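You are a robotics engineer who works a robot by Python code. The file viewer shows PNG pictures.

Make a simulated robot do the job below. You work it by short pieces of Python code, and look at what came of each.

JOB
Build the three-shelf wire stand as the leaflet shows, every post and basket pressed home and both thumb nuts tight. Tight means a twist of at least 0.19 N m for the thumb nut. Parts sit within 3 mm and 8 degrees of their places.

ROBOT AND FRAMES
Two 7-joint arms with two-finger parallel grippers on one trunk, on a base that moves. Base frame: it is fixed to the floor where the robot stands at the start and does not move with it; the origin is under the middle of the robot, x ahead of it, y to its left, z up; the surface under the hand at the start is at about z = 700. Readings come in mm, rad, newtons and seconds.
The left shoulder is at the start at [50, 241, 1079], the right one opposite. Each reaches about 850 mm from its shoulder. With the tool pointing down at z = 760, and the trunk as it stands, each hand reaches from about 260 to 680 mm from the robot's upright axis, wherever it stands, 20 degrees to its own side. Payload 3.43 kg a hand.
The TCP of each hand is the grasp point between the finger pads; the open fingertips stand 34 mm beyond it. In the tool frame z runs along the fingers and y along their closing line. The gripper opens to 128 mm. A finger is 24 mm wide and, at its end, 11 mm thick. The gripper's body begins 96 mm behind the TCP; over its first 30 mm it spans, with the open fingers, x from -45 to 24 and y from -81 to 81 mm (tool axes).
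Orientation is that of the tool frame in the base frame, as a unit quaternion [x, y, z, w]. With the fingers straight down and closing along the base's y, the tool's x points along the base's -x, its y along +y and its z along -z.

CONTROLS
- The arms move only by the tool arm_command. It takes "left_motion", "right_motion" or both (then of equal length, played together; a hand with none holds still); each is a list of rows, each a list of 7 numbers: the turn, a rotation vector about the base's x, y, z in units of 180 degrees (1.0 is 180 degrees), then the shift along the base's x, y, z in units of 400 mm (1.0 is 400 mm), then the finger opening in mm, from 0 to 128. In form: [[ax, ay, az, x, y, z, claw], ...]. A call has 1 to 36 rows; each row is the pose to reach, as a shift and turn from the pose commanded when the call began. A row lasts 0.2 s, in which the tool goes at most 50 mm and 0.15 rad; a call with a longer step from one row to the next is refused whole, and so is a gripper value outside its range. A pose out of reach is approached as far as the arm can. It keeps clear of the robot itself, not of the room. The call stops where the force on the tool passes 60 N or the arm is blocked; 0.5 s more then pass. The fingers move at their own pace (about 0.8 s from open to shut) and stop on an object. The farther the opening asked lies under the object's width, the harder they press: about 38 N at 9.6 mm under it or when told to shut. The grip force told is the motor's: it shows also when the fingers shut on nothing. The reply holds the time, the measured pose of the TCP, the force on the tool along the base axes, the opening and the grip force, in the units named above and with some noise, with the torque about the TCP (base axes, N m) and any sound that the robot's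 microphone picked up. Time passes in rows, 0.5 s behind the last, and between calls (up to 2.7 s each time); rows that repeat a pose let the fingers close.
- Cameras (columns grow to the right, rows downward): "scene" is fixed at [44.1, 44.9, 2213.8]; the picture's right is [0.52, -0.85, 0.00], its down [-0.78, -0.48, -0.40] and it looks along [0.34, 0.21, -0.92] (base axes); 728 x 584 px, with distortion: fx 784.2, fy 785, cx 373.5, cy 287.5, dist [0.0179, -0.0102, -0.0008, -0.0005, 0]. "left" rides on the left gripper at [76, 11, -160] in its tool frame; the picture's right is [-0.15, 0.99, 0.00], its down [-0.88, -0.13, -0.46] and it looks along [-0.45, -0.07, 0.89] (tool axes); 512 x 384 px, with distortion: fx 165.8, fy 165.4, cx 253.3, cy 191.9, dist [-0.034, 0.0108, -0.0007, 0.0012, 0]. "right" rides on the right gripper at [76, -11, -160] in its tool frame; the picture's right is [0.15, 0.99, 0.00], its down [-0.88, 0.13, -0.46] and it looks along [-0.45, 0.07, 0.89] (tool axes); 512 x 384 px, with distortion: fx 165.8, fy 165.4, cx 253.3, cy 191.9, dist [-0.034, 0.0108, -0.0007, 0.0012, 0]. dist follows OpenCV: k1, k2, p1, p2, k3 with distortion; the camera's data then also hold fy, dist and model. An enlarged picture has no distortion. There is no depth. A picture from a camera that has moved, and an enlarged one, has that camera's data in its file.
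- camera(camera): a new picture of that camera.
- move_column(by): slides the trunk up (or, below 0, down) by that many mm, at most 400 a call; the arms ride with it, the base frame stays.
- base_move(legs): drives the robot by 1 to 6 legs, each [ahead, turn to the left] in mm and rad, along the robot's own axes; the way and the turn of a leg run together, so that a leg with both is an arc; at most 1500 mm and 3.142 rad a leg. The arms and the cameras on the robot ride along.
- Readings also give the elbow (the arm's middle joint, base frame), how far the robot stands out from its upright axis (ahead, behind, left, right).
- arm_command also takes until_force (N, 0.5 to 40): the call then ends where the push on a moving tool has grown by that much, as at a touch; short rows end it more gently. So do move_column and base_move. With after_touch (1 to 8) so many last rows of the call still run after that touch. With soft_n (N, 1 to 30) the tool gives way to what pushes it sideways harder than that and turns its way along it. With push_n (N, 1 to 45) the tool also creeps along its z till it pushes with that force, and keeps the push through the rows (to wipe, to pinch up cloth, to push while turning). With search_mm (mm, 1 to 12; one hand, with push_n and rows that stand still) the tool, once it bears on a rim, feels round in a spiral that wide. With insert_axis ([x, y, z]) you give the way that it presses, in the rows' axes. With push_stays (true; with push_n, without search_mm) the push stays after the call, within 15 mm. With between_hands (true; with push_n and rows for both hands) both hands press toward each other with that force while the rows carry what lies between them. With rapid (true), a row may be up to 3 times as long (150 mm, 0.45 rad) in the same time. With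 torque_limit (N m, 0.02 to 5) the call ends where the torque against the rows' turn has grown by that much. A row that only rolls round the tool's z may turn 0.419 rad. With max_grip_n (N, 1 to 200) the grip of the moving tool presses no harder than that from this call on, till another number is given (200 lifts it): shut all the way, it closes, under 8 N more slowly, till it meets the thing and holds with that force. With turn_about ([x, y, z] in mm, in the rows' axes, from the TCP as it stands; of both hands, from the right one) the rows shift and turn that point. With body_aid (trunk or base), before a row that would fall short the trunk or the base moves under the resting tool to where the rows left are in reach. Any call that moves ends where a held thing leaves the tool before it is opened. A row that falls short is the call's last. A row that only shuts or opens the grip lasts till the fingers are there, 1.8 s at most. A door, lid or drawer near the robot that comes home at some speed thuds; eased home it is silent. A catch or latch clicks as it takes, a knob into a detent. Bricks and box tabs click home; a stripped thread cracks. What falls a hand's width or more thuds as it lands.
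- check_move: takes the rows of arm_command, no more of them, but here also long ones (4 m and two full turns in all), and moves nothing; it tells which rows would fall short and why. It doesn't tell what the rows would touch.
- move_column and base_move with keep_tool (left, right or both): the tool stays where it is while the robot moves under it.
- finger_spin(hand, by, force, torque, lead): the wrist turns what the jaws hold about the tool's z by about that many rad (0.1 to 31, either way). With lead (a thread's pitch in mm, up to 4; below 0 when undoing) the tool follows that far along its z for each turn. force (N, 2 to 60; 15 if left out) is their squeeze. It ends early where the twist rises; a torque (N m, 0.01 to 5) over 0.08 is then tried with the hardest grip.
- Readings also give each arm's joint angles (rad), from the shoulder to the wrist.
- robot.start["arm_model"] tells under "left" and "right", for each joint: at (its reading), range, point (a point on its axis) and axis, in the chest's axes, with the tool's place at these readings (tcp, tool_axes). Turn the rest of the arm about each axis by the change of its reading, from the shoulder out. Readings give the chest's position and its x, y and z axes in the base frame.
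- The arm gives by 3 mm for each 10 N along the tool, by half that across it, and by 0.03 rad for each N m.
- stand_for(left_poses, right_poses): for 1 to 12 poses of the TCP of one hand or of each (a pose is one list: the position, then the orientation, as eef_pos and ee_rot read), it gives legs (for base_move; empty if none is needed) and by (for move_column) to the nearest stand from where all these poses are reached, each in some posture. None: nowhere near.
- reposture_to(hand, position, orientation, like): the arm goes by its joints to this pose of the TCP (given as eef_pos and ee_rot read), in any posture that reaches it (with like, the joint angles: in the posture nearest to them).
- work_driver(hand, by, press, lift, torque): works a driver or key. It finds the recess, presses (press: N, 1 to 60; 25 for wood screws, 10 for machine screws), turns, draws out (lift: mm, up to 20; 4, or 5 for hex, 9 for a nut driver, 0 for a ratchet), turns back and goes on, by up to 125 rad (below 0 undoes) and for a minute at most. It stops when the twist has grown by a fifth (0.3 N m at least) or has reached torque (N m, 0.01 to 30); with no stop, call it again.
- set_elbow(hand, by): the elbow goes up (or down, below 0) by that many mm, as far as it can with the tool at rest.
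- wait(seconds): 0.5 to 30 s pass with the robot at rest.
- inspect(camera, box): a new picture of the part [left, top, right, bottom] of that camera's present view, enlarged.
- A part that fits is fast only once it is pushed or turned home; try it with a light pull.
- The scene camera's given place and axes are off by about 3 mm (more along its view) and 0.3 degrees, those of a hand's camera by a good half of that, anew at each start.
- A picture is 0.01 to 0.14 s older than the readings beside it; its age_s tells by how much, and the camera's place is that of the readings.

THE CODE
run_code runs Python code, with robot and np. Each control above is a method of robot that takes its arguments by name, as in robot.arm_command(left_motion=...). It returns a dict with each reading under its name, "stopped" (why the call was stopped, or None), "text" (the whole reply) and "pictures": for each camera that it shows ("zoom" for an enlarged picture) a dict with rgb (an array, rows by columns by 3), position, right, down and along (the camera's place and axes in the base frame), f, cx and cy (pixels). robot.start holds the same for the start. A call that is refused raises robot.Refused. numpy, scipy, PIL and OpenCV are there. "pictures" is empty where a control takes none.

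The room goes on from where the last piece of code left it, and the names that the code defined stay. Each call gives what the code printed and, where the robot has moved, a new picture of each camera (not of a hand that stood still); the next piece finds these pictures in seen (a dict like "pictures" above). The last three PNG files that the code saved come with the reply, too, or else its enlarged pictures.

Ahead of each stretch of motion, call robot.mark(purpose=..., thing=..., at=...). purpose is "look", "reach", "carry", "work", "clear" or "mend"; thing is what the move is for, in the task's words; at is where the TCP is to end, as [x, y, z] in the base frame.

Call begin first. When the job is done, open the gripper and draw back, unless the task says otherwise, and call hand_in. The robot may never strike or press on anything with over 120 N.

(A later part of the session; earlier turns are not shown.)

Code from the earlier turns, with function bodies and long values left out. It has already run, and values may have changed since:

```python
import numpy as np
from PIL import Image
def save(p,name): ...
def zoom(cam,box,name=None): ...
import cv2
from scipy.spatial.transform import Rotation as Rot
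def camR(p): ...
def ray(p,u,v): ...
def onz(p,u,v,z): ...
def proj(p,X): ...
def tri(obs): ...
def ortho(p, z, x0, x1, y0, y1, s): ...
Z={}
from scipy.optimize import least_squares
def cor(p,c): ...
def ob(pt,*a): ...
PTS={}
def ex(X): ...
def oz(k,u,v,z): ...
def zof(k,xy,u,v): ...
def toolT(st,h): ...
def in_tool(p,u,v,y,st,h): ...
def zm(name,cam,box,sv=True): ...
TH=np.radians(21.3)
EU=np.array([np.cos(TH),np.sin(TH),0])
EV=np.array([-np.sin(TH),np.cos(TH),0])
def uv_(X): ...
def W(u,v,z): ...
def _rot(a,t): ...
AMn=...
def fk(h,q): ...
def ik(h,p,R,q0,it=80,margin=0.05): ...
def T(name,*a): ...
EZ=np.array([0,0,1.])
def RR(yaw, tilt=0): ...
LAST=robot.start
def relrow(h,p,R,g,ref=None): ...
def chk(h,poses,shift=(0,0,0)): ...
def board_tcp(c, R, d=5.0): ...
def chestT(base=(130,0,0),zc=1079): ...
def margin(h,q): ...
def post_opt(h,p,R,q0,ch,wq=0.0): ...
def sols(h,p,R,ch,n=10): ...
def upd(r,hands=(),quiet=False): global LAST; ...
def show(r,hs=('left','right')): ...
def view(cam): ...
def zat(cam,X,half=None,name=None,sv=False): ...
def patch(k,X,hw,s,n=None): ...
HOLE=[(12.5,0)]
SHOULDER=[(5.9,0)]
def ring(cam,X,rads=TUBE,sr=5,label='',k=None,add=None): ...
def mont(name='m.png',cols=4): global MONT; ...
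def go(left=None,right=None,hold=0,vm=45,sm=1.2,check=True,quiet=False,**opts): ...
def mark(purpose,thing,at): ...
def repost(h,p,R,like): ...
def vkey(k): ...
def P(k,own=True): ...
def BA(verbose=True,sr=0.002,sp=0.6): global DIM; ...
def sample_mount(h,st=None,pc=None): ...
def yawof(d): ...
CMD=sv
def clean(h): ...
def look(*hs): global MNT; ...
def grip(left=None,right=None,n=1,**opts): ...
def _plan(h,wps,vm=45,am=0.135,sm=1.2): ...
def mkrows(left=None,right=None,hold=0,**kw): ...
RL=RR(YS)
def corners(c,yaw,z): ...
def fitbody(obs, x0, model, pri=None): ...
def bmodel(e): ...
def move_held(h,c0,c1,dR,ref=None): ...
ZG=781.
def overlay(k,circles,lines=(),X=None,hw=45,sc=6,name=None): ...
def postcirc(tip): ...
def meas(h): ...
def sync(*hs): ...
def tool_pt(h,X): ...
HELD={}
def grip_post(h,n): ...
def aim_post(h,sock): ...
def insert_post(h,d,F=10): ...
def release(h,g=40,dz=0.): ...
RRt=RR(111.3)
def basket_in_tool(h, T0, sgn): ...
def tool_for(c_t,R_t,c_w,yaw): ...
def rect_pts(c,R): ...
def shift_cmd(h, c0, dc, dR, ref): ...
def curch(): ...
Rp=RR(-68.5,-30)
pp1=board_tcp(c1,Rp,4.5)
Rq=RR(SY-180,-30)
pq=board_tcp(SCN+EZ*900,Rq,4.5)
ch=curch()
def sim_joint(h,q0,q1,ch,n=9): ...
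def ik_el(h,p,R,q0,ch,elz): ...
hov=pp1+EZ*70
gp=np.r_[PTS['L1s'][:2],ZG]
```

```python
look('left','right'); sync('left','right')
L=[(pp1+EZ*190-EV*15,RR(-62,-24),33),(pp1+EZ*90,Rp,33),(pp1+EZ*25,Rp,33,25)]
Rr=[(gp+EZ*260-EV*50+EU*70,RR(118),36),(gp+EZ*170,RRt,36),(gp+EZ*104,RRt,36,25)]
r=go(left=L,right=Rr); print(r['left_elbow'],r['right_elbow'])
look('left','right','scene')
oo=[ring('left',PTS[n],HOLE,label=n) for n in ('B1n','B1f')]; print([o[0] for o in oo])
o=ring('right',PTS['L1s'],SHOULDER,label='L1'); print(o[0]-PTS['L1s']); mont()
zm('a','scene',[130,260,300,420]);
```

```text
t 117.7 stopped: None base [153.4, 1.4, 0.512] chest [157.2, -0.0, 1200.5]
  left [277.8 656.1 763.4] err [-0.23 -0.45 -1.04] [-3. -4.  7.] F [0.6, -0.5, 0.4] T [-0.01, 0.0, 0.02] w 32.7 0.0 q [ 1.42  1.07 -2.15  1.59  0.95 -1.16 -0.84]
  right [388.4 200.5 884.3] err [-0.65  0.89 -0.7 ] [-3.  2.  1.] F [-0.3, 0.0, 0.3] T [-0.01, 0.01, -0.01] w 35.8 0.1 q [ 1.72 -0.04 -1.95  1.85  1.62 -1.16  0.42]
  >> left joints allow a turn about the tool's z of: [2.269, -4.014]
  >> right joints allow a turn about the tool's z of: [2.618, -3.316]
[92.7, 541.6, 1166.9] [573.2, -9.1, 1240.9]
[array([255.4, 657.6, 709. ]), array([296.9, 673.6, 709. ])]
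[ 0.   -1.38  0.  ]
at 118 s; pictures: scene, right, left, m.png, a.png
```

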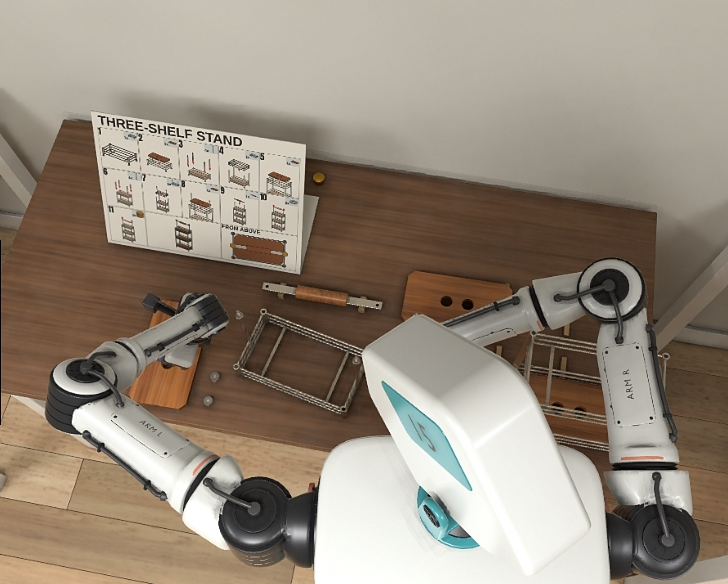

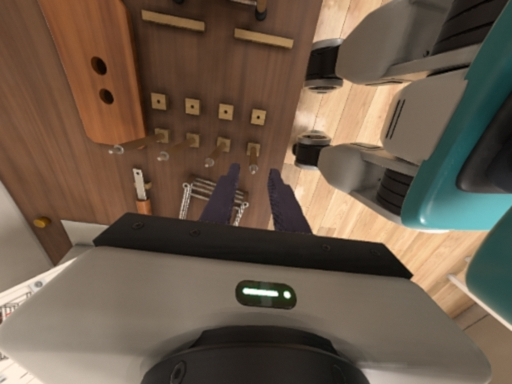

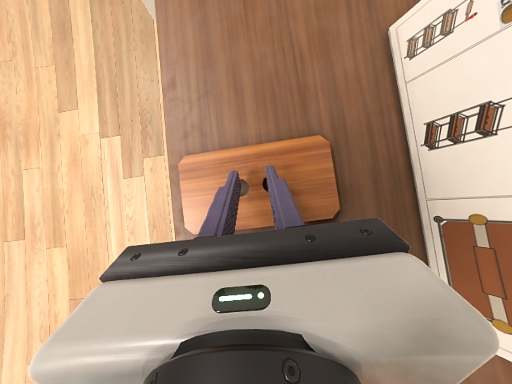

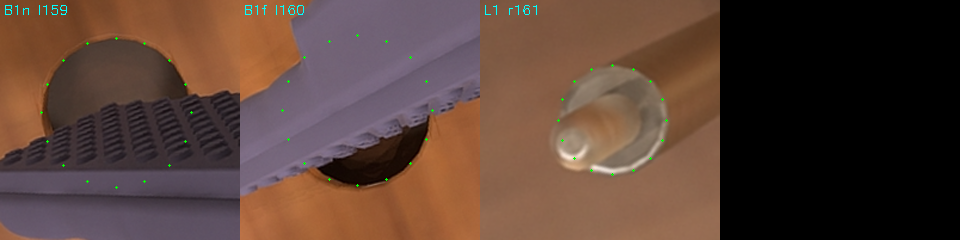

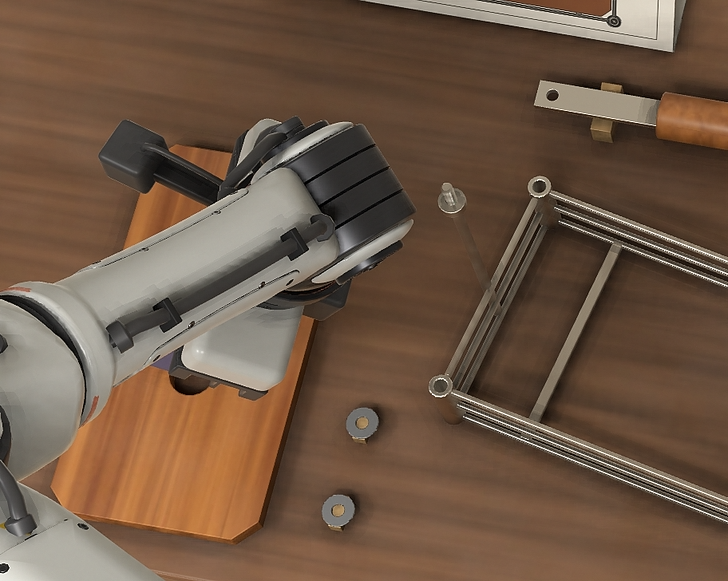

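```python
def edge_fit(k,c,R,size=(58.2,110.1,12.0),dof=(0,1,2,5),mask=None,show_=True,thr=1.2):
    # fit the outline of a board's top face to edges in picture k
    p=P(k,False); a,b,ch_=size
    poly=np.array([[-a,-(b-ch_)],[-a,b-ch_],[-(a-ch_),b],[a-ch_,b],[a,b-ch_],[a,-(b-ch_)],[a-ch_,-b],[-(a-ch_),-b]])
    im=p['rgb'].astype(np.uint8).copy()
    uv=proj(p,np.array(c)+np.c_[poly,np.zeros(8)]@R.T)
    for q in uv: cv2.circle(im,(int(round(q[0])),int(round(q[1]))),2,(0,255,0),-1)
    return im,uv
zm('lb','left',[170,120,350,255])
c1=(oo[0][0]+oo[1][0])/2
im,uv=edge_fit('lb',c1,Rot.from_euler('z',111.2,degrees=True).as_matrix()); print(uv)
Image.fromarray(cv2.resize(im,None,fx=2,fy=2,interpolation=cv2.INTER_CUBIC)).save('lb.png')
```

```text
[[460.65 281.16]
 [ 65.76 324.73]
 [ 40.65 303.59]
 [ 23.44 125.65]
 [ 43.42  99.92]
 [426.36  45.5 ]
 [454.65  65.75]
 [482.51 253.36]]
at 118 s; pictures: lb.png
```

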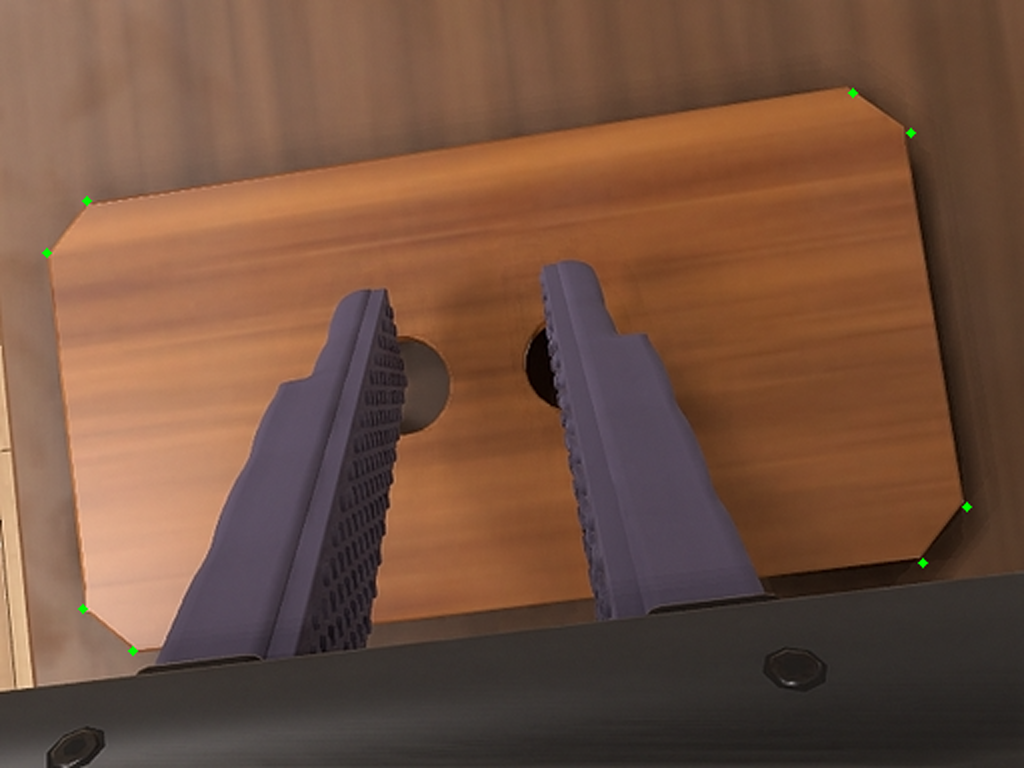

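```python
def rel_target(h,p_t,R_t):
    p,R=clean(h); return CMD[h][0]+(np.array(p_t)-p),(R_t@R.T)@CMD[h][1]
c1=np.array([276.2,665.7,708.7]); pt,Rt=rel_target('left',board_tcp(c1,Rp,5.0),Rp)
pg,Rg=rel_target('right',np.r_[o[0][:2],ZG],RRt)
r=go(left=[(pt+EZ*12,Rt,33,4)],right=[(pg+EZ*25,Rg,36,30),(pg+EZ*10,Rg,36,15)])
r=go(left=[(pt,Rt,33,4)],right=[(pg,Rg,36,4)],until_force=5)
grip_post('right','L1'); mont()
r=grip(left=14)
look('left'); zm('lb','left',[215,150,300,214]);
```

```text
t 119.2 stopped: None base [153.4, 1.4, 0.512] chest [157.8, 0.3, 1204.8]
  left [279.6 656.6 750.7] err [ 0.18 -0.4  -1.8 ] [ 2. -3.  2.] F [0.6, -0.2, -0.5] T [0.01, -0.04, -0.01] w 32.7 0.1 q [ 1.35  1.04 -2.11  1.54  0.92 -1.14 -0.83]
  right [388.5 199.1 791.1] err [-1.07  1.49 -0.61] [-5.  4. -1.] F [-0.9, -0.4, -0.3] T [0.0, 0.01, -0.01] w 35.8 0.1 q [ 1.53 -0.1  -2.12  1.71  1.44 -1.04  0.43]
  >> left joints allow a turn about the tool's z of: [2.269, -4.014]
  >> right joints allow a turn about the tool's z of: [2.618, -3.316]
t 120.6 stopped: None base [153.4, 1.4, 0.512] chest [156.7, 0.5, 1203.8]
  left [278.9 656.7 740. ] err [-0.52 -0.3  -0.5 ] [ 3. -4. -0.] F [-0.4, -0.6, 0.3] T [-0.01, -0.01, 0.01] w 32.7 0.1 q [ 1.33  1.02 -2.11  1.51  0.92 -1.12 -0.83]
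  right [388.  199.4 781.5] err [-1.57  1.79 -0.21] [-5.  4.  2.] F [-0.5, 0.5, 0.4] T [0.05, 0.01, 0.05] w 35.8 0.0 q [ 1.53 -0.12 -2.15  1.7   1.44 -1.01  0.44]
  >> left joints allow a turn about the tool's z of: [2.269, -4.014]
  >> right joints allow a turn about the tool's z of: [2.618, -3.316]
post in tool [  1.16   0.04 -45.48]
t 121.1 stopped: None base [153.4, 1.4, 0.512] chest [156.8, 0.5, 1203.8]
  right [390.3 198.6 782.9] err [-0.35  0.57  1.19] [-5.  4.  2.] F [0.4, -0.4, -0.5] T [0.04, -0.02, 0.0] w 10.9 38.0 q [ 1.53 -0.12 -2.15  1.7   1.44 -1.01  0.43]
  >> right joints allow a turn about the tool's z of: [2.618, -3.316]
t 121.9 stopped: None base [153.4, 1.4, 0.512] chest [156.8, 0.5, 1203.8]
  left [279.  656.4 739.6] err [-0.42 -0.6  -0.9 ] [ 1.  0. -2.] F [0.4, -0.2, 0.0] T [0.03, -0.03, 0.0] w 18.8 17.7 q [ 1.33  1.02 -2.11  1.51  0.93 -1.12 -0.83]
  >> left joints allow a turn about the tool's z of: [2.269, -4.014]
at 122 s; pictures: scene, right, left, m.png, lb.png
```

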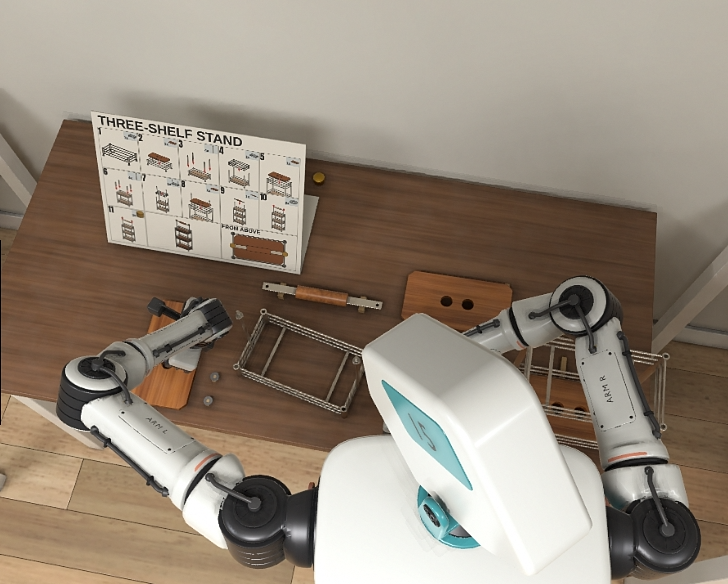

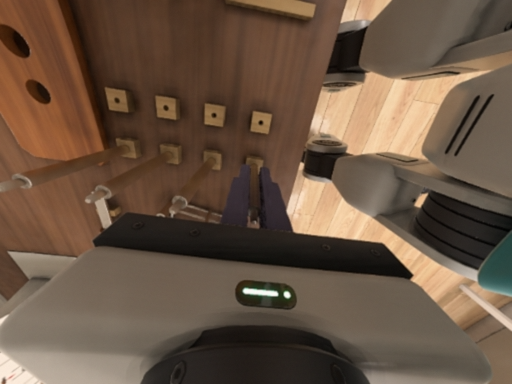

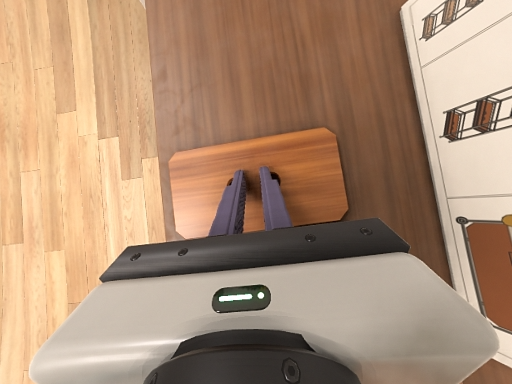

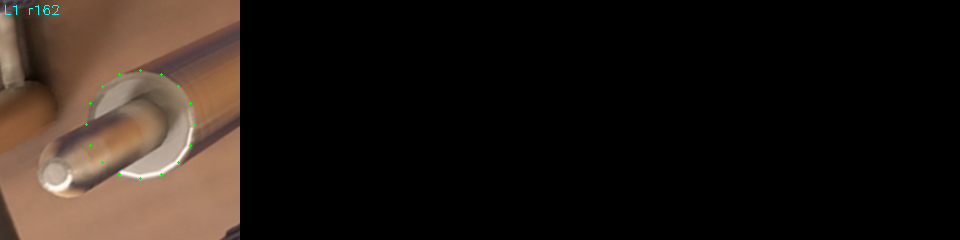

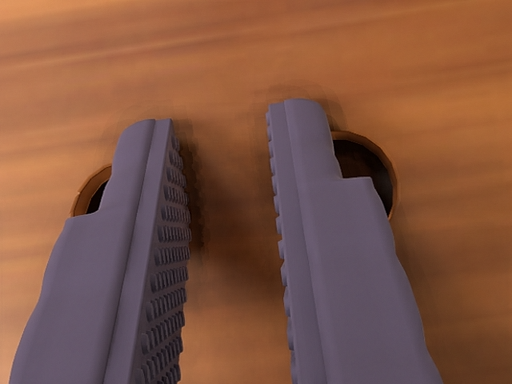

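```python
pl,Rl=CMD['left'][0].copy(),CMD['left'][1].copy(); pr=CMD['right'][0].copy()
def yawed(R,deg): return Rot.from_euler('z',deg,degrees=True).as_matrix()@R
mark('carry','second board',pq)
L=[(pl+EZ*30+EV*3,Rl,14,12),(pl+EZ*215+EV*5,Rl,14,35),(np.array([400,480,1000.]),yawed(Rl,-20),14,30)]
Rr=[(pr+EZ*25,RRt,0,14),(pr+EZ*250+EU*20-EV*20,RRt,0),(np.array([520,70,1065.]),RR(120),0),(np.array([680,-30,1060.]),RR(141),0)]
r=go(left=L,right=Rr)
```

```text
t 125.8 stopped: None base [153.4, 1.4, 0.512] chest [156.9, 0.5, 1203.6]
  left [399.7 480.1 998.7] err [-0.3  0.1 -1.3] [-1.  1.  1.] F [0.6, 0.7, -1.5] T [-0.03, -0.01, 0.03] w 18.5 17.2 q [ 1.81  0.85 -1.84  2.07  1.26 -1.76 -0.87]
  right [ 680.1  -28.6 1058.8] err [ 0.1  1.4 -1.2] [-3.  3.  4.] F [0.4, -0.2, -0.2] T [0.03, 0.0, 0.04] w 10.8 37.9 q [ 1.92  0.99 -1.72  1.82  1.79 -1.67 -1.12]
  >> left joints allow a turn about the tool's z of: [2.094, -3.84]
  >> right joints allow a turn about the tool's z of: [4.189, -1.92]
at 126 s; pictures: scene, right, left
```

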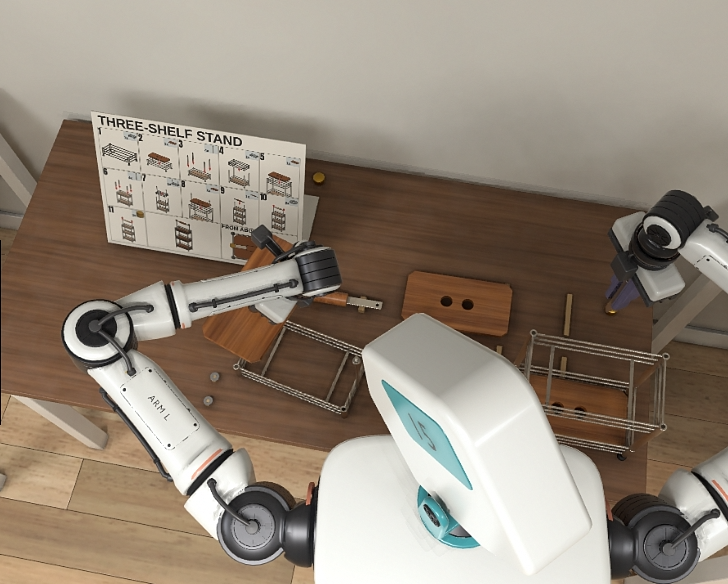

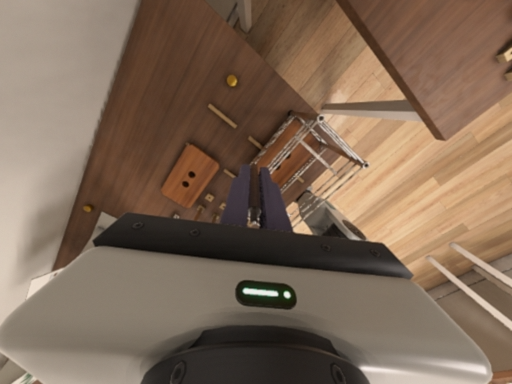

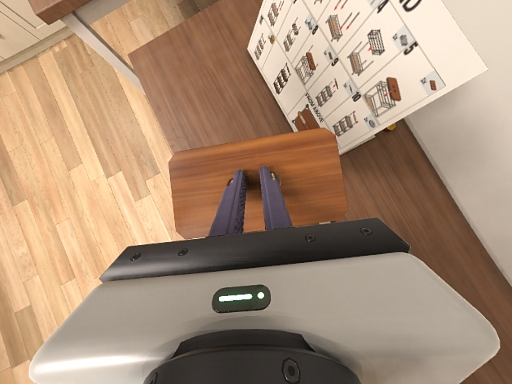

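```python
r=upd(robot.base_move(legs=[[0,-float(r['robot x, y, heading'][2])-float(np.radians(4))]]),('left','right'))
look('left','right'); sync('left','right')
SCN=W(515.6,-274.0,0); SY=20.8
Rq=RR(SY-180,-30); pq=board_tcp(SCN+EZ*900,Rq,5.0)
print(chk('left',[(pq+EZ*75+EV*150,RR(-145,-30)),(pq+EZ*62,Rq),(pq,Rq)]))
r=go(left=[(pq+EZ*78+EV*170+EU*30,RR(-146,-30),14,35),(pq+EZ*72+EV*20,Rq,14,30),(pq+EZ*60,Rq,14,12)],vm=35)
```

```text
t 128.1 stopped: None base [155.9, -0.3, -0.071] chest [156.9, 0.4, 1203.6]
  left [624.3 266.6 998.7] err [0. 0. 0.] [0. 0. 0.] F [0.2, 0.3, -1.4] T [-0.01, 0.02, -0.05] w 18.5 17.4 q [ 1.8   0.85 -1.84  2.07  1.26 -1.76 -0.87]
  right [ 577.9 -311.1 1059.6] err [0. 0. 0.] [0. 0. 0.] F [0.6, 0.6, 0.3] T [0.0, 0.01, 0.0] w 10.8 37.8 q [ 1.92  0.99 -1.71  1.82  1.79 -1.67 -1.11]
every row is in reach
t 131.3 stopped: None base [155.9, -0.3, -0.071] chest [157.0, 0.6, 1203.5]
  left [570.8 -72.8 990.5] err [-0.24 -1.44  0.06] [-2.  1. -6.] F [0.3, -0.6, -1.8] T [0.01, 0.0, -0.04] w 18.5 17.5 q [ 1.81 -0.08 -1.79  1.74  1.36 -1.62 -0.89]
  >> left joints allow a turn about the tool's z of: [2.094, -4.014]
at 131 s; pictures: scene, right, left
```

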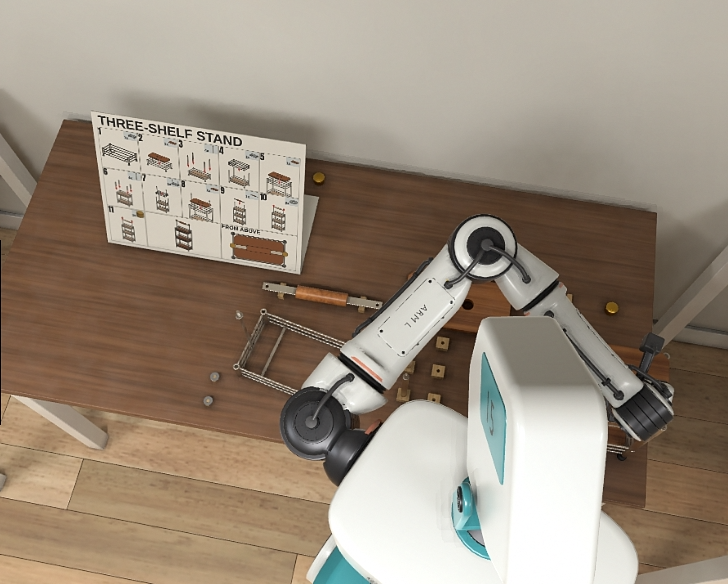

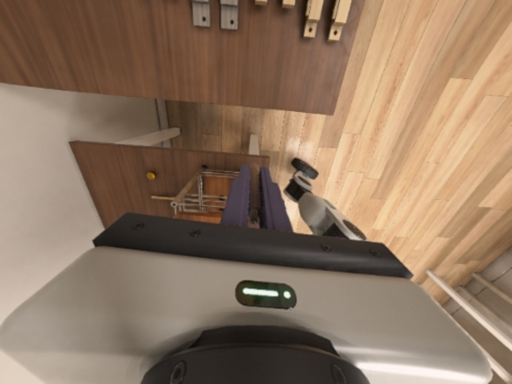

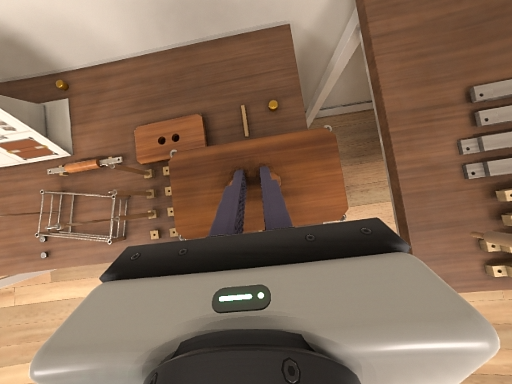

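```python
look('left','scene')
S2=corners(SCN,SY,934.2); oo={}
for n in S2:
    oo[n]=ring('left',S2[n],label=n,sr=4); print(n,uv_(oo[n][0]-S2[n]))
mont()
zm('lb','left',[160,112,360,262]); Image.fromarray(cv2.resize(Z['lb']['rgb'].astype(np.uint8),None,fx=2,fy=2,interpolation=cv2.INTER_CUBIC)).save('lb.png')
```

```text
nl [2.66 1.65]
nr [2.57 3.16]
fr [1.78 3.2 ]
fl [1.82 1.57]
at 131 s; pictures: m.png, lb.png
```

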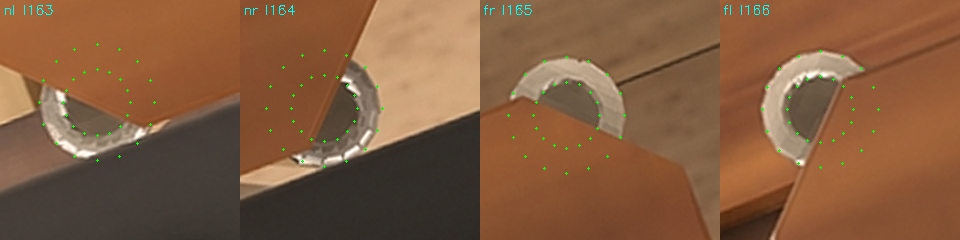

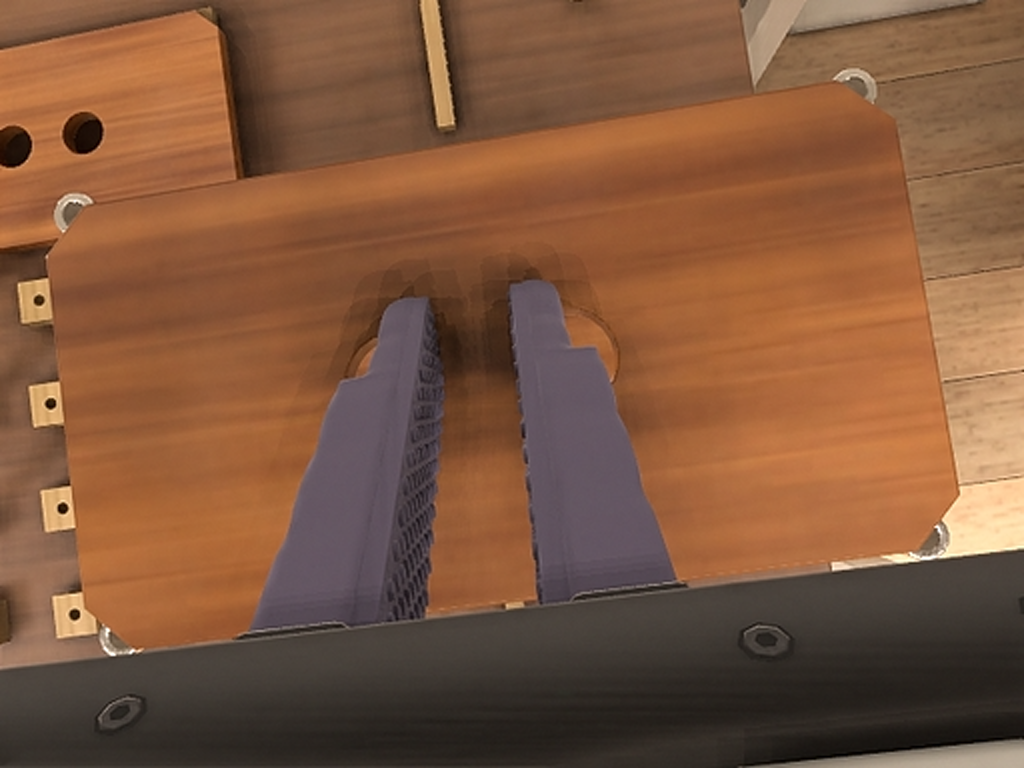

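```python
def fit_rect(obs,c0,yaw0):
    def res(x):
        C=corners(x[:3],np.degrees(x[3]),x[2]); return np.ravel([proj(P(k,False),C[n])[0]-(u,v) for n,k,u,v in obs])
    s=least_squares(res,np.r_[c0,np.radians(yaw0)],x_scale=[1,1,1,.01]); print('rect res',s.fun.round(1)); return s.x[:3],np.degrees(s.x[3])
cs,ys=fit_rect([(n,)+oo[n][1:] for n in oo],SCN+EZ*934,SY); print(uv_(cs),cs[2],ys)
pts={'flL':(92,205),'flS':(47,257),'frL':(841,81),'frS':(895,119),'nrS':(959,493),'nrL':(909,552),'nlS':(85,607),'nlL':(140,649)}
x=fitbody([('lb',n,u/2-.25,v/2-.25) for n,(u,v) in pts.items()],np.r_[SCN+EZ*960,0,0,TH,58.4,109.5,12,11],bmodel,lambda x:(x[6:]-[58.4,109.5,12,11])/[.3,.1,.3,1])
print(uv_(x[:3]),x[2],Rot.from_rotvec(x[3:6]).as_euler('ZYX',degrees=True),x[6:])
```

```text
rect res [ 0.  -0.  -0.1 -0.1  0.2  0.1 -0.1  0.1]
[ 517.97 -271.52] 932.6032631849383 20.783136403057345
res [-2.2 -0.5  0.7 -0.1 -1.9 -0.1  0.6  1.  -0.6  0.6  2.2 -0.1  1.5 -0.5 -0.4 -0.5  0.  -0.   1.1  0. ]
[ 514.8  -273.03] 958.1355676802714 [20.96 -0.37 -0.31] [ 58.41 109.5   12.32  11.  ]
at 131 s; pictures: none, as the robot has not moved
```

```python
ref=clean('left'); dc=cs-x[:3]; dc[2]=0
p1,R1=shift_cmd('left',x[:3],dc,Rot.from_rotvec(EZ*np.radians(-0.15)).as_matrix(),ref)
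r=go(left=[(p1-EZ*9,R1,14,4.5),(p1-EZ*64,R1,14,5)],until_force=4)
look('left'); print(clean('left')[0]-ref[0])
zm('lb','left',[150,105,370,270]);
```

```text
t 134.9 stopped: stopped in row 15 (left hand): the force on the tool changed by as much as was asked; the commanded pose now lies on the row's line, as far along as the tool got base [155.9, -0.3, -0.071] chest [157.4, 0.5, 1203.8]
  left [573.7 -68.6 930.7] err [0. 0. 0.] [0. 0. 0.] F [-0.3, -0.2, 0.9] T [0.07, -0.07, 0.01] w 18.5 17.4 q [ 1.72 -0.11 -1.91  1.72  1.26 -1.54 -0.84]
  >> left joints allow a turn about the tool's z of: [2.094, -4.014]
  >> stopped in row 15 (left hand): the force on the tool changed by as much as was asked; the commanded pose now lies on the row's line, as far along as the tool got
[  3.6    1.97 -59.44]
at 135 s; pictures: scene, left, lb.png
```

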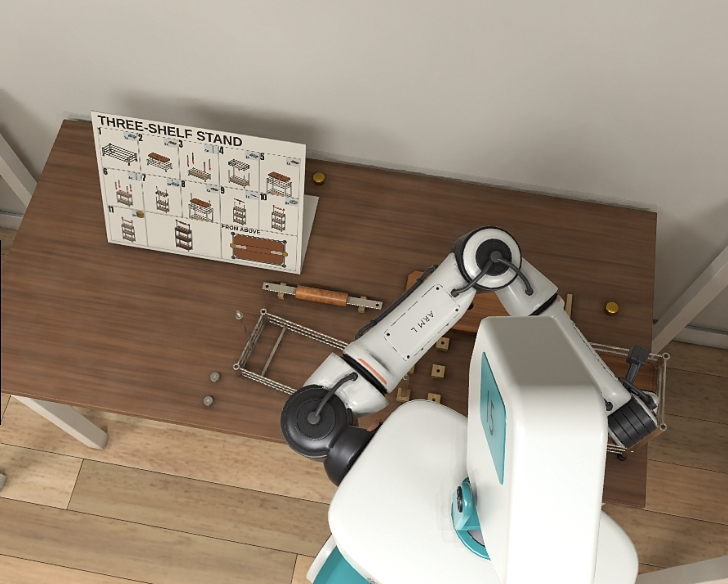

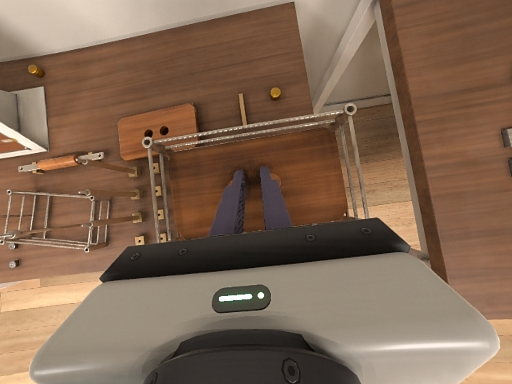

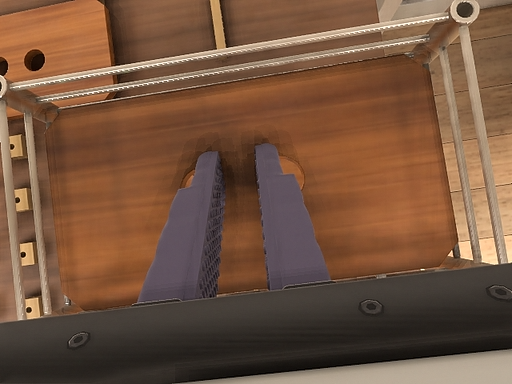

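```python
S2=corners(SCN+0.5*EU+0.5*EV,SY,933.6)
ZG=788.; gp=np.r_[PTS['L2s'][:2],ZG]
mark('clear','second board',gp+EZ*230)
release('left',33); look('right'); sync('right')
pl,Rl=CMD['left'][0].copy(),CMD['left'][1].copy()
sockR=S2['fr']; hvR=np.r_[sockR[:2],sockR[2]+HELD['right'][2]+10]
L=[(pl+EZ*30,Rl,33,18),(pl+EZ*85+EV*15,Rl,33,35),(W(505,-90,1015),RR(-118,-15),33),(gp+EZ*180-EV*15,RL,33),(gp+EZ*95,RL,33,35),(gp+EZ*25,RL,33,30),(gp,RL,33,15)]
Rr=[(CMD['right'][0],CMD['right'][1],0,45,8),(hvR+EZ*25-EV*25,RRt,0,30),(hvR,RRt,0,12)]
hn=np.r_[S2['nr'][:2],1022]
print(chk('left',[(w[0],w[1]) for w in L]+[(gp+EZ*260,RL),(hn+EZ*20,RL),(hn-EZ*20,RL)]))
mark('reach','post',gp)
r=go(left=L,right=Rr)
grip_post('left','L2'); dR_=aim_post('right',sockR); mont()
```

```text
left hand would fall short: row 8, 9, 10 (row 8: joint 4 at its end (1 is at the shoulder); short by 120.0 mm and 0.0 rad; no clear posture reaches the last pose from here; it does with the base 100.0 mm ahead and 0.0 to the left; it does with the tool turned by [-0.105, -0.244, 0.0] rad about the base axes; with body_aid the robot looks for a place from which the rows are in reach)
t 140.6 stopped: None base [155.9, -0.3, -0.071] chest [157.5, 0.5, 1203.3]
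  left [444.1 220.8 788.3] err [-0.79 -0.6   0.3 ] [-1.  3.  5.] F [-0.4, 0.7, -0.2] T [0.01, 0.0, 0.02] w 32.4 0.0 q [ 1.31  1.07 -2.04  2.31  0.98 -1.17  0.26]
  right [ 678.4 -150.5 1027.7] err [-0.12  0.74 -0.02] [-5. -4.  1.] F [1.0, -0.2, 0.6] T [0.04, 0.03, 0.03] w 10.8 37.6 q [ 1.78  0.4  -1.7   1.35  1.76 -1.57 -1.07]
  >> left joints allow a turn about the tool's z of: [3.491, -2.793]
  >> right joints allow a turn about the tool's z of: [4.189, -1.92]
post in tool [  1.27   1.55 -38.34]
t 141.4 stopped: None base [155.9, -0.3, -0.071] chest [157.4, 0.7, 1202.9]
  left [446.6 220.2 790.1] err [-0.01 -1.88  2.11] [-1.  3.  5.] F [-0.5, -0.4, -0.4] T [0.01, 0.01, 0.0] w 10.8 37.7 q [ 1.31  1.07 -2.04  2.3   0.98 -1.17  0.26]
  >> left joints allow a turn about the tool's z of: [3.491, -2.793]
socket seen [-0.75 -2.12  0.  ] tip-socket [-0.31  0.15 10.14]
at 141 s; pictures: scene, right, left, m.png
```

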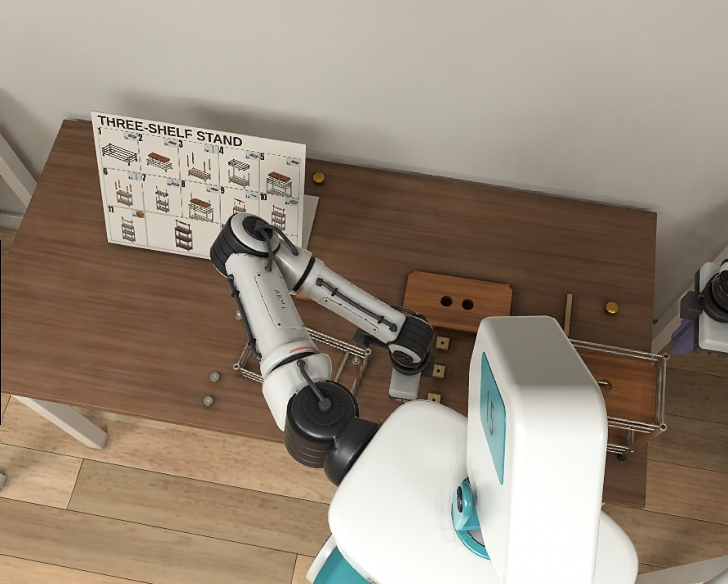

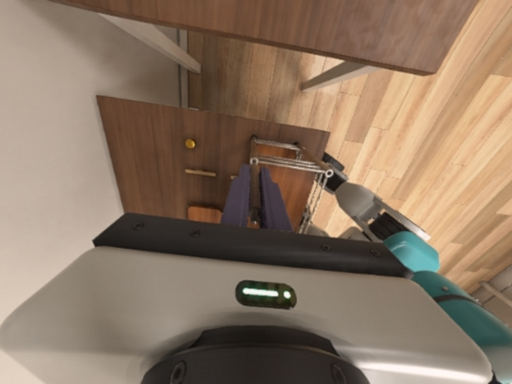

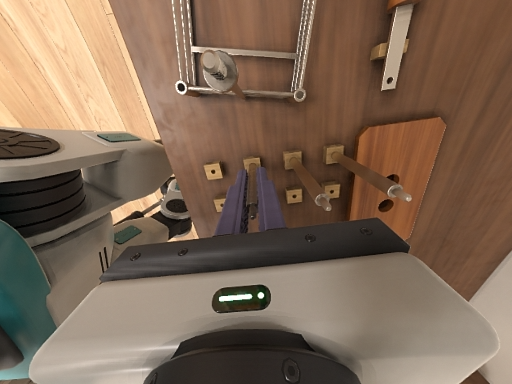

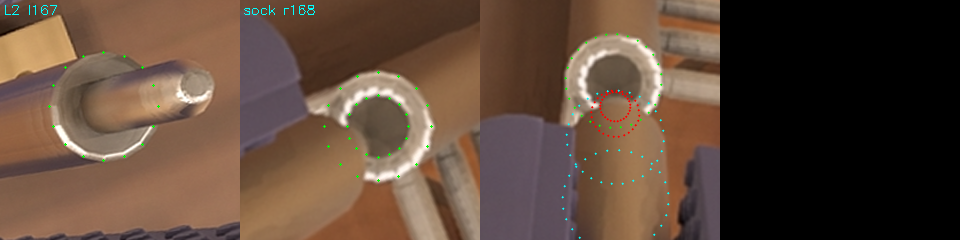

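```python
r=insert_post('right',dR_)
assert 'snap' in r['text']
RW=W(520,-560,1075); mark('clear','post',RW)
release('right',36)
pr=CMD['right'][0].copy(); p0=CMD['left'][0].copy()
sock=S2['nr']; hv=np.r_[sock[:2],sock[2]+HELD['left'][2]+10]
L=[(p0+EZ*25,RL,0,14),(W(512,-10,900),RL,0),(W(520,-75,1048),RL,0),(W(490,-250,1055),RL,0),(hv+EZ*16,RL,0),(hv,RL,0,12)]
Rr=[(pr-EV*40+EZ*5,RRt,36,25),(RW,RRt,36)]
mark('carry','post',hv-EZ*23)
r=go(left=L,right=Rr)
d=aim_post('left',sock); mont()
```

```text
t 144.0 stopped: stopped in row 9 (right hand): the force on the tool changed by as much as was asked; the commanded pose now lies on the row's line, as far along as the tool got base [155.9, -0.3, -0.071] chest [157.9, 0.2, 1202.5]
  right [ 679.7 -151.5 1003.6] err [0. 0. 0.] [0. 0. 0.] F [-0.4, -0.5, 0.2] T [0.07, 0.03, -0.03] w 10.8 38.1 q [ 1.75  0.4  -1.73  1.36  1.75 -1.52 -1.07]
  >> right joints allow a turn about the tool's z of: [4.363, -1.92]
  >> heard: snap
  >> stopped in row 9 (right hand): the force on the tool changed by as much as was asked; the commanded pose now lies on the row's line, as far along as the tool got
depth 14.106699895271504
Traceback (most recent call last):
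  File "code82", line 11, in <module>
    r=go(left=L,right=Rr)
  File "code26", line 36, in go
    if 'every row is in reach' not in t: raise RuntimeError('CHECK: '+t)
                                         ^^^^^^^^^^^^^^^^^^^^^^^^^^^^^^^
RuntimeError: CHECK: left hand would fall short: row 17, 18 (row 17: the arm would meet the robot's body; short by 12.0 mm and 0.0 rad; no clear posture reaches the last pose from here; it does with the base 100.0 mm ahead and 0.0 to the left; it does with the tool turned by [-0.105, -0.244, 0.0] rad about the base axes; with body_aid the robot looks for a place from which the rows are in reach)
at 145 s; pictures: scene, right
```

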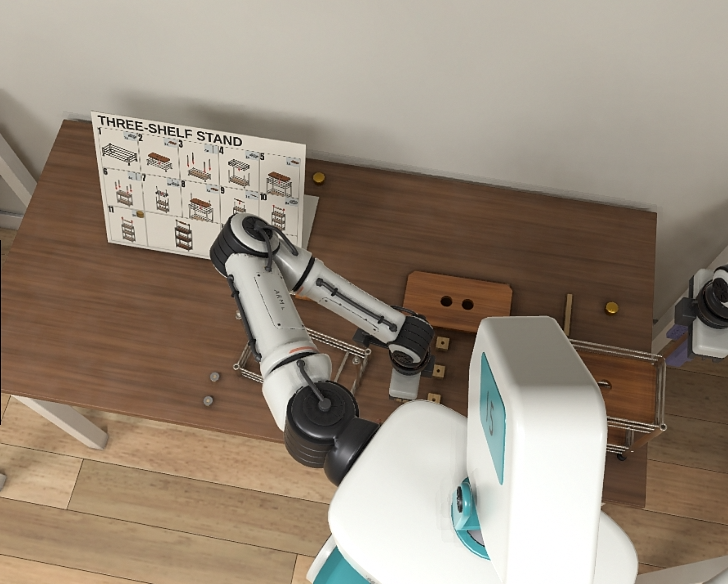

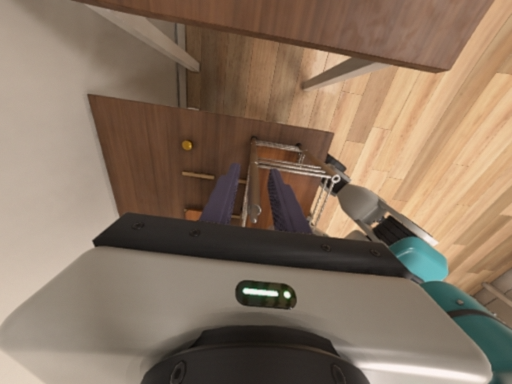

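```python
RW=W(540,-500,1075)
r=go(left=L[:3],right=[(pr-EV*40+EZ*5,RRt,36,25),(RW,RRt,36)])
r=upd(robot.base_move(legs=[[0,-float(np.radians(8))]]),('left','right'))
look('left','right'); sync('left','right')
r=go(left=[(W(490,-270,1052),RL,0),(hv+EZ*14,RL,0),(hv,RL,0,12)])
d=aim_post('left',sock); mont()
```

```text
t 147.4 stopped: None base [155.9, -0.3, -0.071] chest [157.6, -0.6, 1200.4]
  left [ 512.1  118.6 1049.8] err [ 0.38 -0.41  1.8 ] [-1.  3.  5.] F [0.1, -0.4, 0.5] T [0.02, 0.02, 0.01] w 10.8 37.6 q [ 1.85  0.75 -1.57  2.16  1.85 -1.61  0.29]
  right [ 685.1 -270.  1075.1] err [ 0.36 -0.31  0.1 ] [-3. -1. -2.] F [0.2, 0.2, -0.5] T [0.01, -0.02, -0.03] w 36.1 0.1 q [ 1.87  0.62 -1.69  1.32  1.78 -1.68 -1.32]
  >> left joints allow a turn about the tool's z of: [3.316, -2.793]
  >> right joints allow a turn about the tool's z of: [4.363, -1.571]
t 148.5 stopped: None base [159.9, 1.2, -0.211] chest [157.8, 0.0, 1201.1]
  left [ 525.9   69.5 1048.7] err [0. 0. 0.] [0. 0. 0.] F [0.5, 0.0, -0.6] T [-0.01, -0.01, 0.01] w 10.8 38.3 q [ 1.85  0.75 -1.57  2.16  1.85 -1.61  0.29]
  right [ 643.3 -339.1 1074.6] err [0. 0. 0.] [0. 0. 0.] F [-0.9, -0.4, 0.3] T [-0.01, 0.03, 0.02] w 36.1 0.0 q [ 1.86  0.62 -1.69  1.31  1.79 -1.68 -1.33]
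t 150.7 stopped: None base [159.9, 1.1, -0.211] chest [156.4, -0.3, 1197.8]
  left [ 563.6 -195.2 1034.4] err [ 1.23  0.16 -0.46] [-2.  1.  1.] F [-0.4, -0.1, -0.1] T [0.03, -0.02, -0.01] w 10.8 37.8 q [ 1.79 -0.13 -1.61  1.2   1.8  -1.58  0.34]
  >> left joints allow a turn about the tool's z of: [3.316, -2.793]
socket seen [-0.5   1.12  0.  ] tip-socket [-0.62 -1.72 10.35]
at 151 s; pictures: scene, right, left, m.png
```

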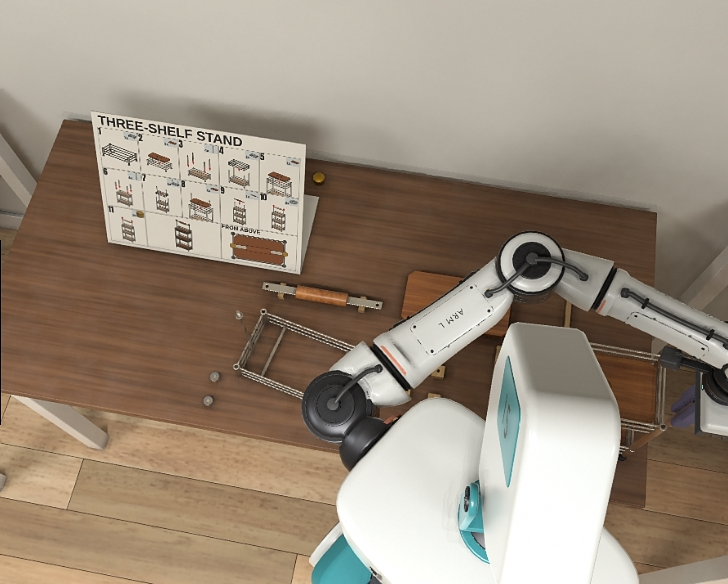

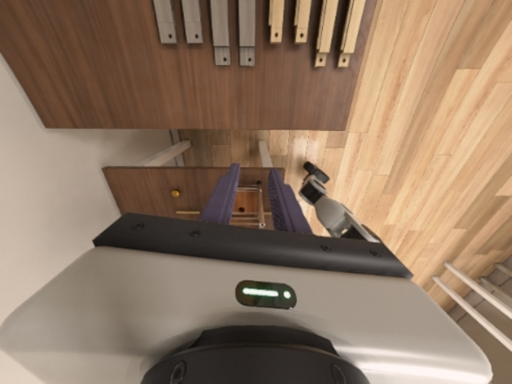

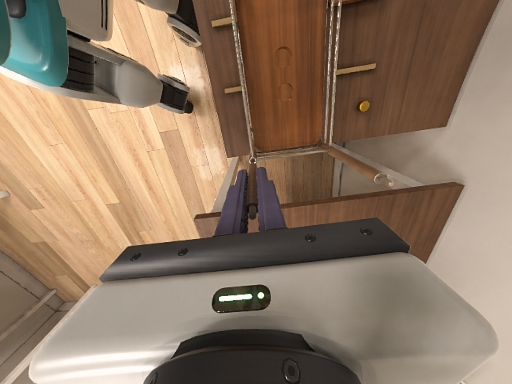

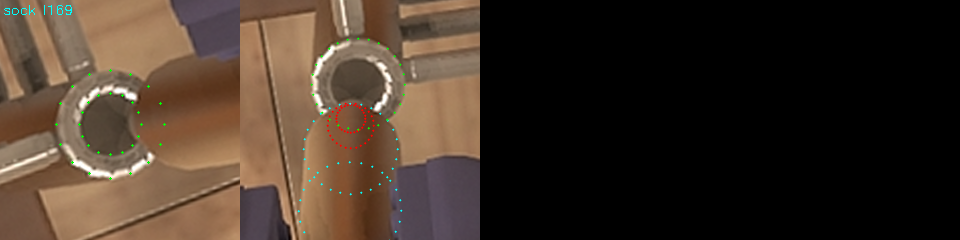

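```python
r=insert_post('left',d)
assert 'snap' in r['text']
gp=np.r_[PTS['L4s'][:2],ZG]; mark('reach','post',gp)
release('left',34)
pl=CMD['left'][0].copy()
r=go(left=[(pl+EV*35+EZ*5,RL,34,25),(W(540,-110,1015),RL,34),(gp+EZ*150-EV*25,RL,34),(gp+EZ*90,RL,34,35),(gp+EZ*25,RL,34,30),(gp,RL,34,15)])
grip_post('left','L4')
p0=CMD['left'][0].copy(); sock=S2['fl']; hv=np.r_[sock[:2],sock[2]+HELD['left'][2]+10]
mark('carry','post',hv-EZ*23)
r=go(left=[(p0+EZ*25,RL,0,14),(W(610,0,900),RL,0),(W(590,-85,1048),RL,0),(hv+EZ*14,RL,0,35),(hv,RL,0,12)])
d=aim_post('left',sock); mont()
```

```text
t 153.3 stopped: stopped in row 9 (left hand): the force on the tool changed by as much as was asked; the commanded pose now lies on the row's line, as far along as the tool got base [159.9, 1.1, -0.211] chest [156.4, -0.6, 1198.2]
  left [ 563.1 -194.8 1011. ] err [0. 0. 0.] [0. 0. 0.] F [2.1, -2.4, 0.0] T [0.08, -0.05, 0.01] w 10.8 38.0 q [ 1.76 -0.13 -1.65  1.22  1.78 -1.53  0.35]
  >> left joints allow a turn about the tool's z of: [3.316, -2.793]
  >> heard: snap
  >> stopped in row 9 (left hand): the force on the tool changed by as much as was asked; the commanded pose now lies on the row's line, as far along as the tool got
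depth 13.693659165549434
t 158.2 stopped: None base [159.9, 1.1, -0.211] chest [157.7, 0.3, 1195.8]
  left [557.9 264.  788.2] err [ 0.59 -1.06  0.2 ] [-2.  4.  1.] F [-0.4, -0.8, -0.1] T [0.02, 0.0, 0.02] w 33.8 0.1 q [ 1.44  1.27 -2.03  2.05  1.23 -1.08 -0.11]
  >> left joints allow a turn about the tool's z of: [2.967, -3.142]
post in tool [  1.15  -0.93 -39.39]
t 158.9 stopped: None base [159.9, 1.1, -0.211] chest [157.7, 0.3, 1195.8]
  left [557.2 264.3 787.4] err [ 0.48 -0.53 -0.6 ] [-3.  2.  1.] F [0.5, -0.4, -1.0] T [0.03, -0.06, -0.01] w 10.8 38.5 q [ 1.44  1.27 -2.03  2.06  1.23 -1.08 -0.1 ]
  >> left joints allow a turn about the tool's z of: [2.967, -3.142]
t 161.8 stopped: None base [159.8, 1.1, -0.211] chest [157.7, -0.9, 1200.7]
  left [ 596.9   60.1 1033.7] err [-1.12 -0.57 -0.11] [-3.  2.  1.] F [-0.1, 0.7, -0.4] T [-0.01, 0.04, 0.01] w 10.8 38.1 q [ 1.83  0.69 -1.66  1.91  1.79 -1.58  0.22]
  >> left joints allow a turn about the tool's z of: [3.142, -2.793]
socket seen [0.5  3.12 0.  ] tip-socket [-1.51 -1.51  9.94]
at 162 s; pictures: scene, left, m.png
```

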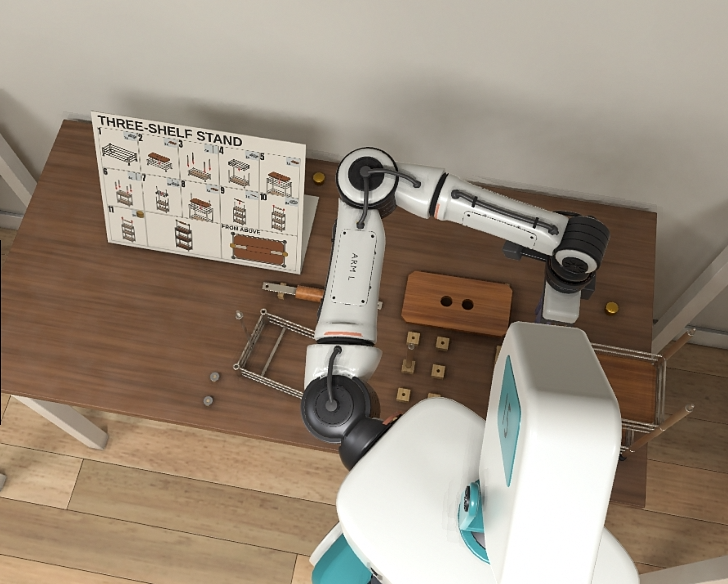

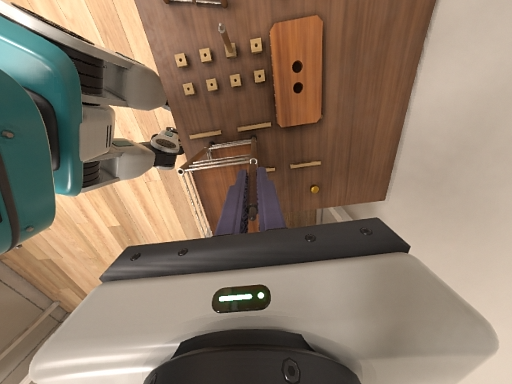

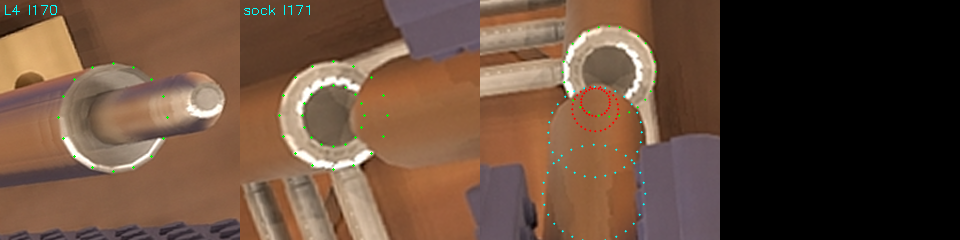

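```python
r=insert_post('left',d)
assert 'snap' in r['text']
gp=np.r_[PTS['L3s'][:2],ZG]; mark('reach','post',gp)
release('left',34)
pl=CMD['left'][0].copy()
r=go(left=[(pl+EV*45,RL,34,25),(gp+EZ*130-EV*45,RL,34),(gp+EZ*70-EV*5,RL,34,35),(gp+EZ*20,RL,34,30),(gp,RL,34,15)])
grip_post('left','L3')
p0=CMD['left'][0].copy(); sock=S2['nl']; hv=np.r_[sock[:2],sock[2]+HELD['left'][2]+10]
mark('carry','post',hv-EZ*23)
r=go(left=[(p0+EZ*25,RL,0,14),(W(535,-5,900),RL,0),(W(480,-90,1048),RL,0),(hv+EZ*14,RL,0,35),(hv,RL,0,12)])
d=aim_post('left',sock); mont()
```

```text
t 163.8 stopped: None base [159.8, 1.1, -0.211] chest [157.5, 1.1, 1200.7]
  left [ 598.6   59.2 1009.9] err [-0.93 -2.98  5.03] [-3.  2.  1.] F [-1.1, -0.5, 8.5] T [0.05, 0.03, 0.0] w 10.8 38.0 q [ 1.78  0.7  -1.68  1.92  1.73 -1.54  0.22]
  >> left joints allow a turn about the tool's z of: [3.142, -2.793]
  >> heard: snap, pop
depth 13.978786190348501
t 168.2 stopped: None base [159.8, 1.1, -0.211] chest [156.6, -1.4, 1196.3]
  left [501.  244.8 782. ] err [-0.18  1.53 -6.  ] [-2.  1.  1.] F [0.5, -0.9, -0.6] T [-0.03, 0.01, 0.01] w 33.7 0.0 q [ 1.39  1.29 -2.09  2.23  1.06 -1.08  0.1 ]
  >> left joints allow a turn about the tool's z of: [3.142, -2.967]
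post in tool [ -0.09  -0.32 -44.25]
t 169.2 stopped: None base [159.9, 1.1, -0.211] chest [156.7, -1.4, 1196.3]
  left [501.  244.8 782. ] err [-0.16  1.53 -6.  ] [-2.  1.  1.] F [0.1, 0.3, -0.1] T [0.0, 0.0, 0.0] w 10.8 37.5 q [ 1.39  1.29 -2.09  2.23  1.06 -1.08  0.1 ]
  >> left joints allow a turn about the tool's z of: [3.142, -2.967]
t 172.2 stopped: None base [159.9, 1.1, -0.211] chest [158.0, 1.1, 1201.4]
  left [ 483.6   18.2 1024.5] err [ 1.73  1.65 -4.45] [-2.  1.  1.] F [-0.7, 0.1, -0.9] T [0.0, 0.03, -0.01] w 10.8 38.2 q [ 1.83  0.55 -1.62  2.2   1.81 -1.51  0.65]
  >> left joints allow a turn about the tool's z of: [3.665, -3.142]
socket seen [0.12 1.   0.  ] tip-socket [-0.75 -0.99  5.7 ]
at 172 s; pictures: scene, left, m.png
```

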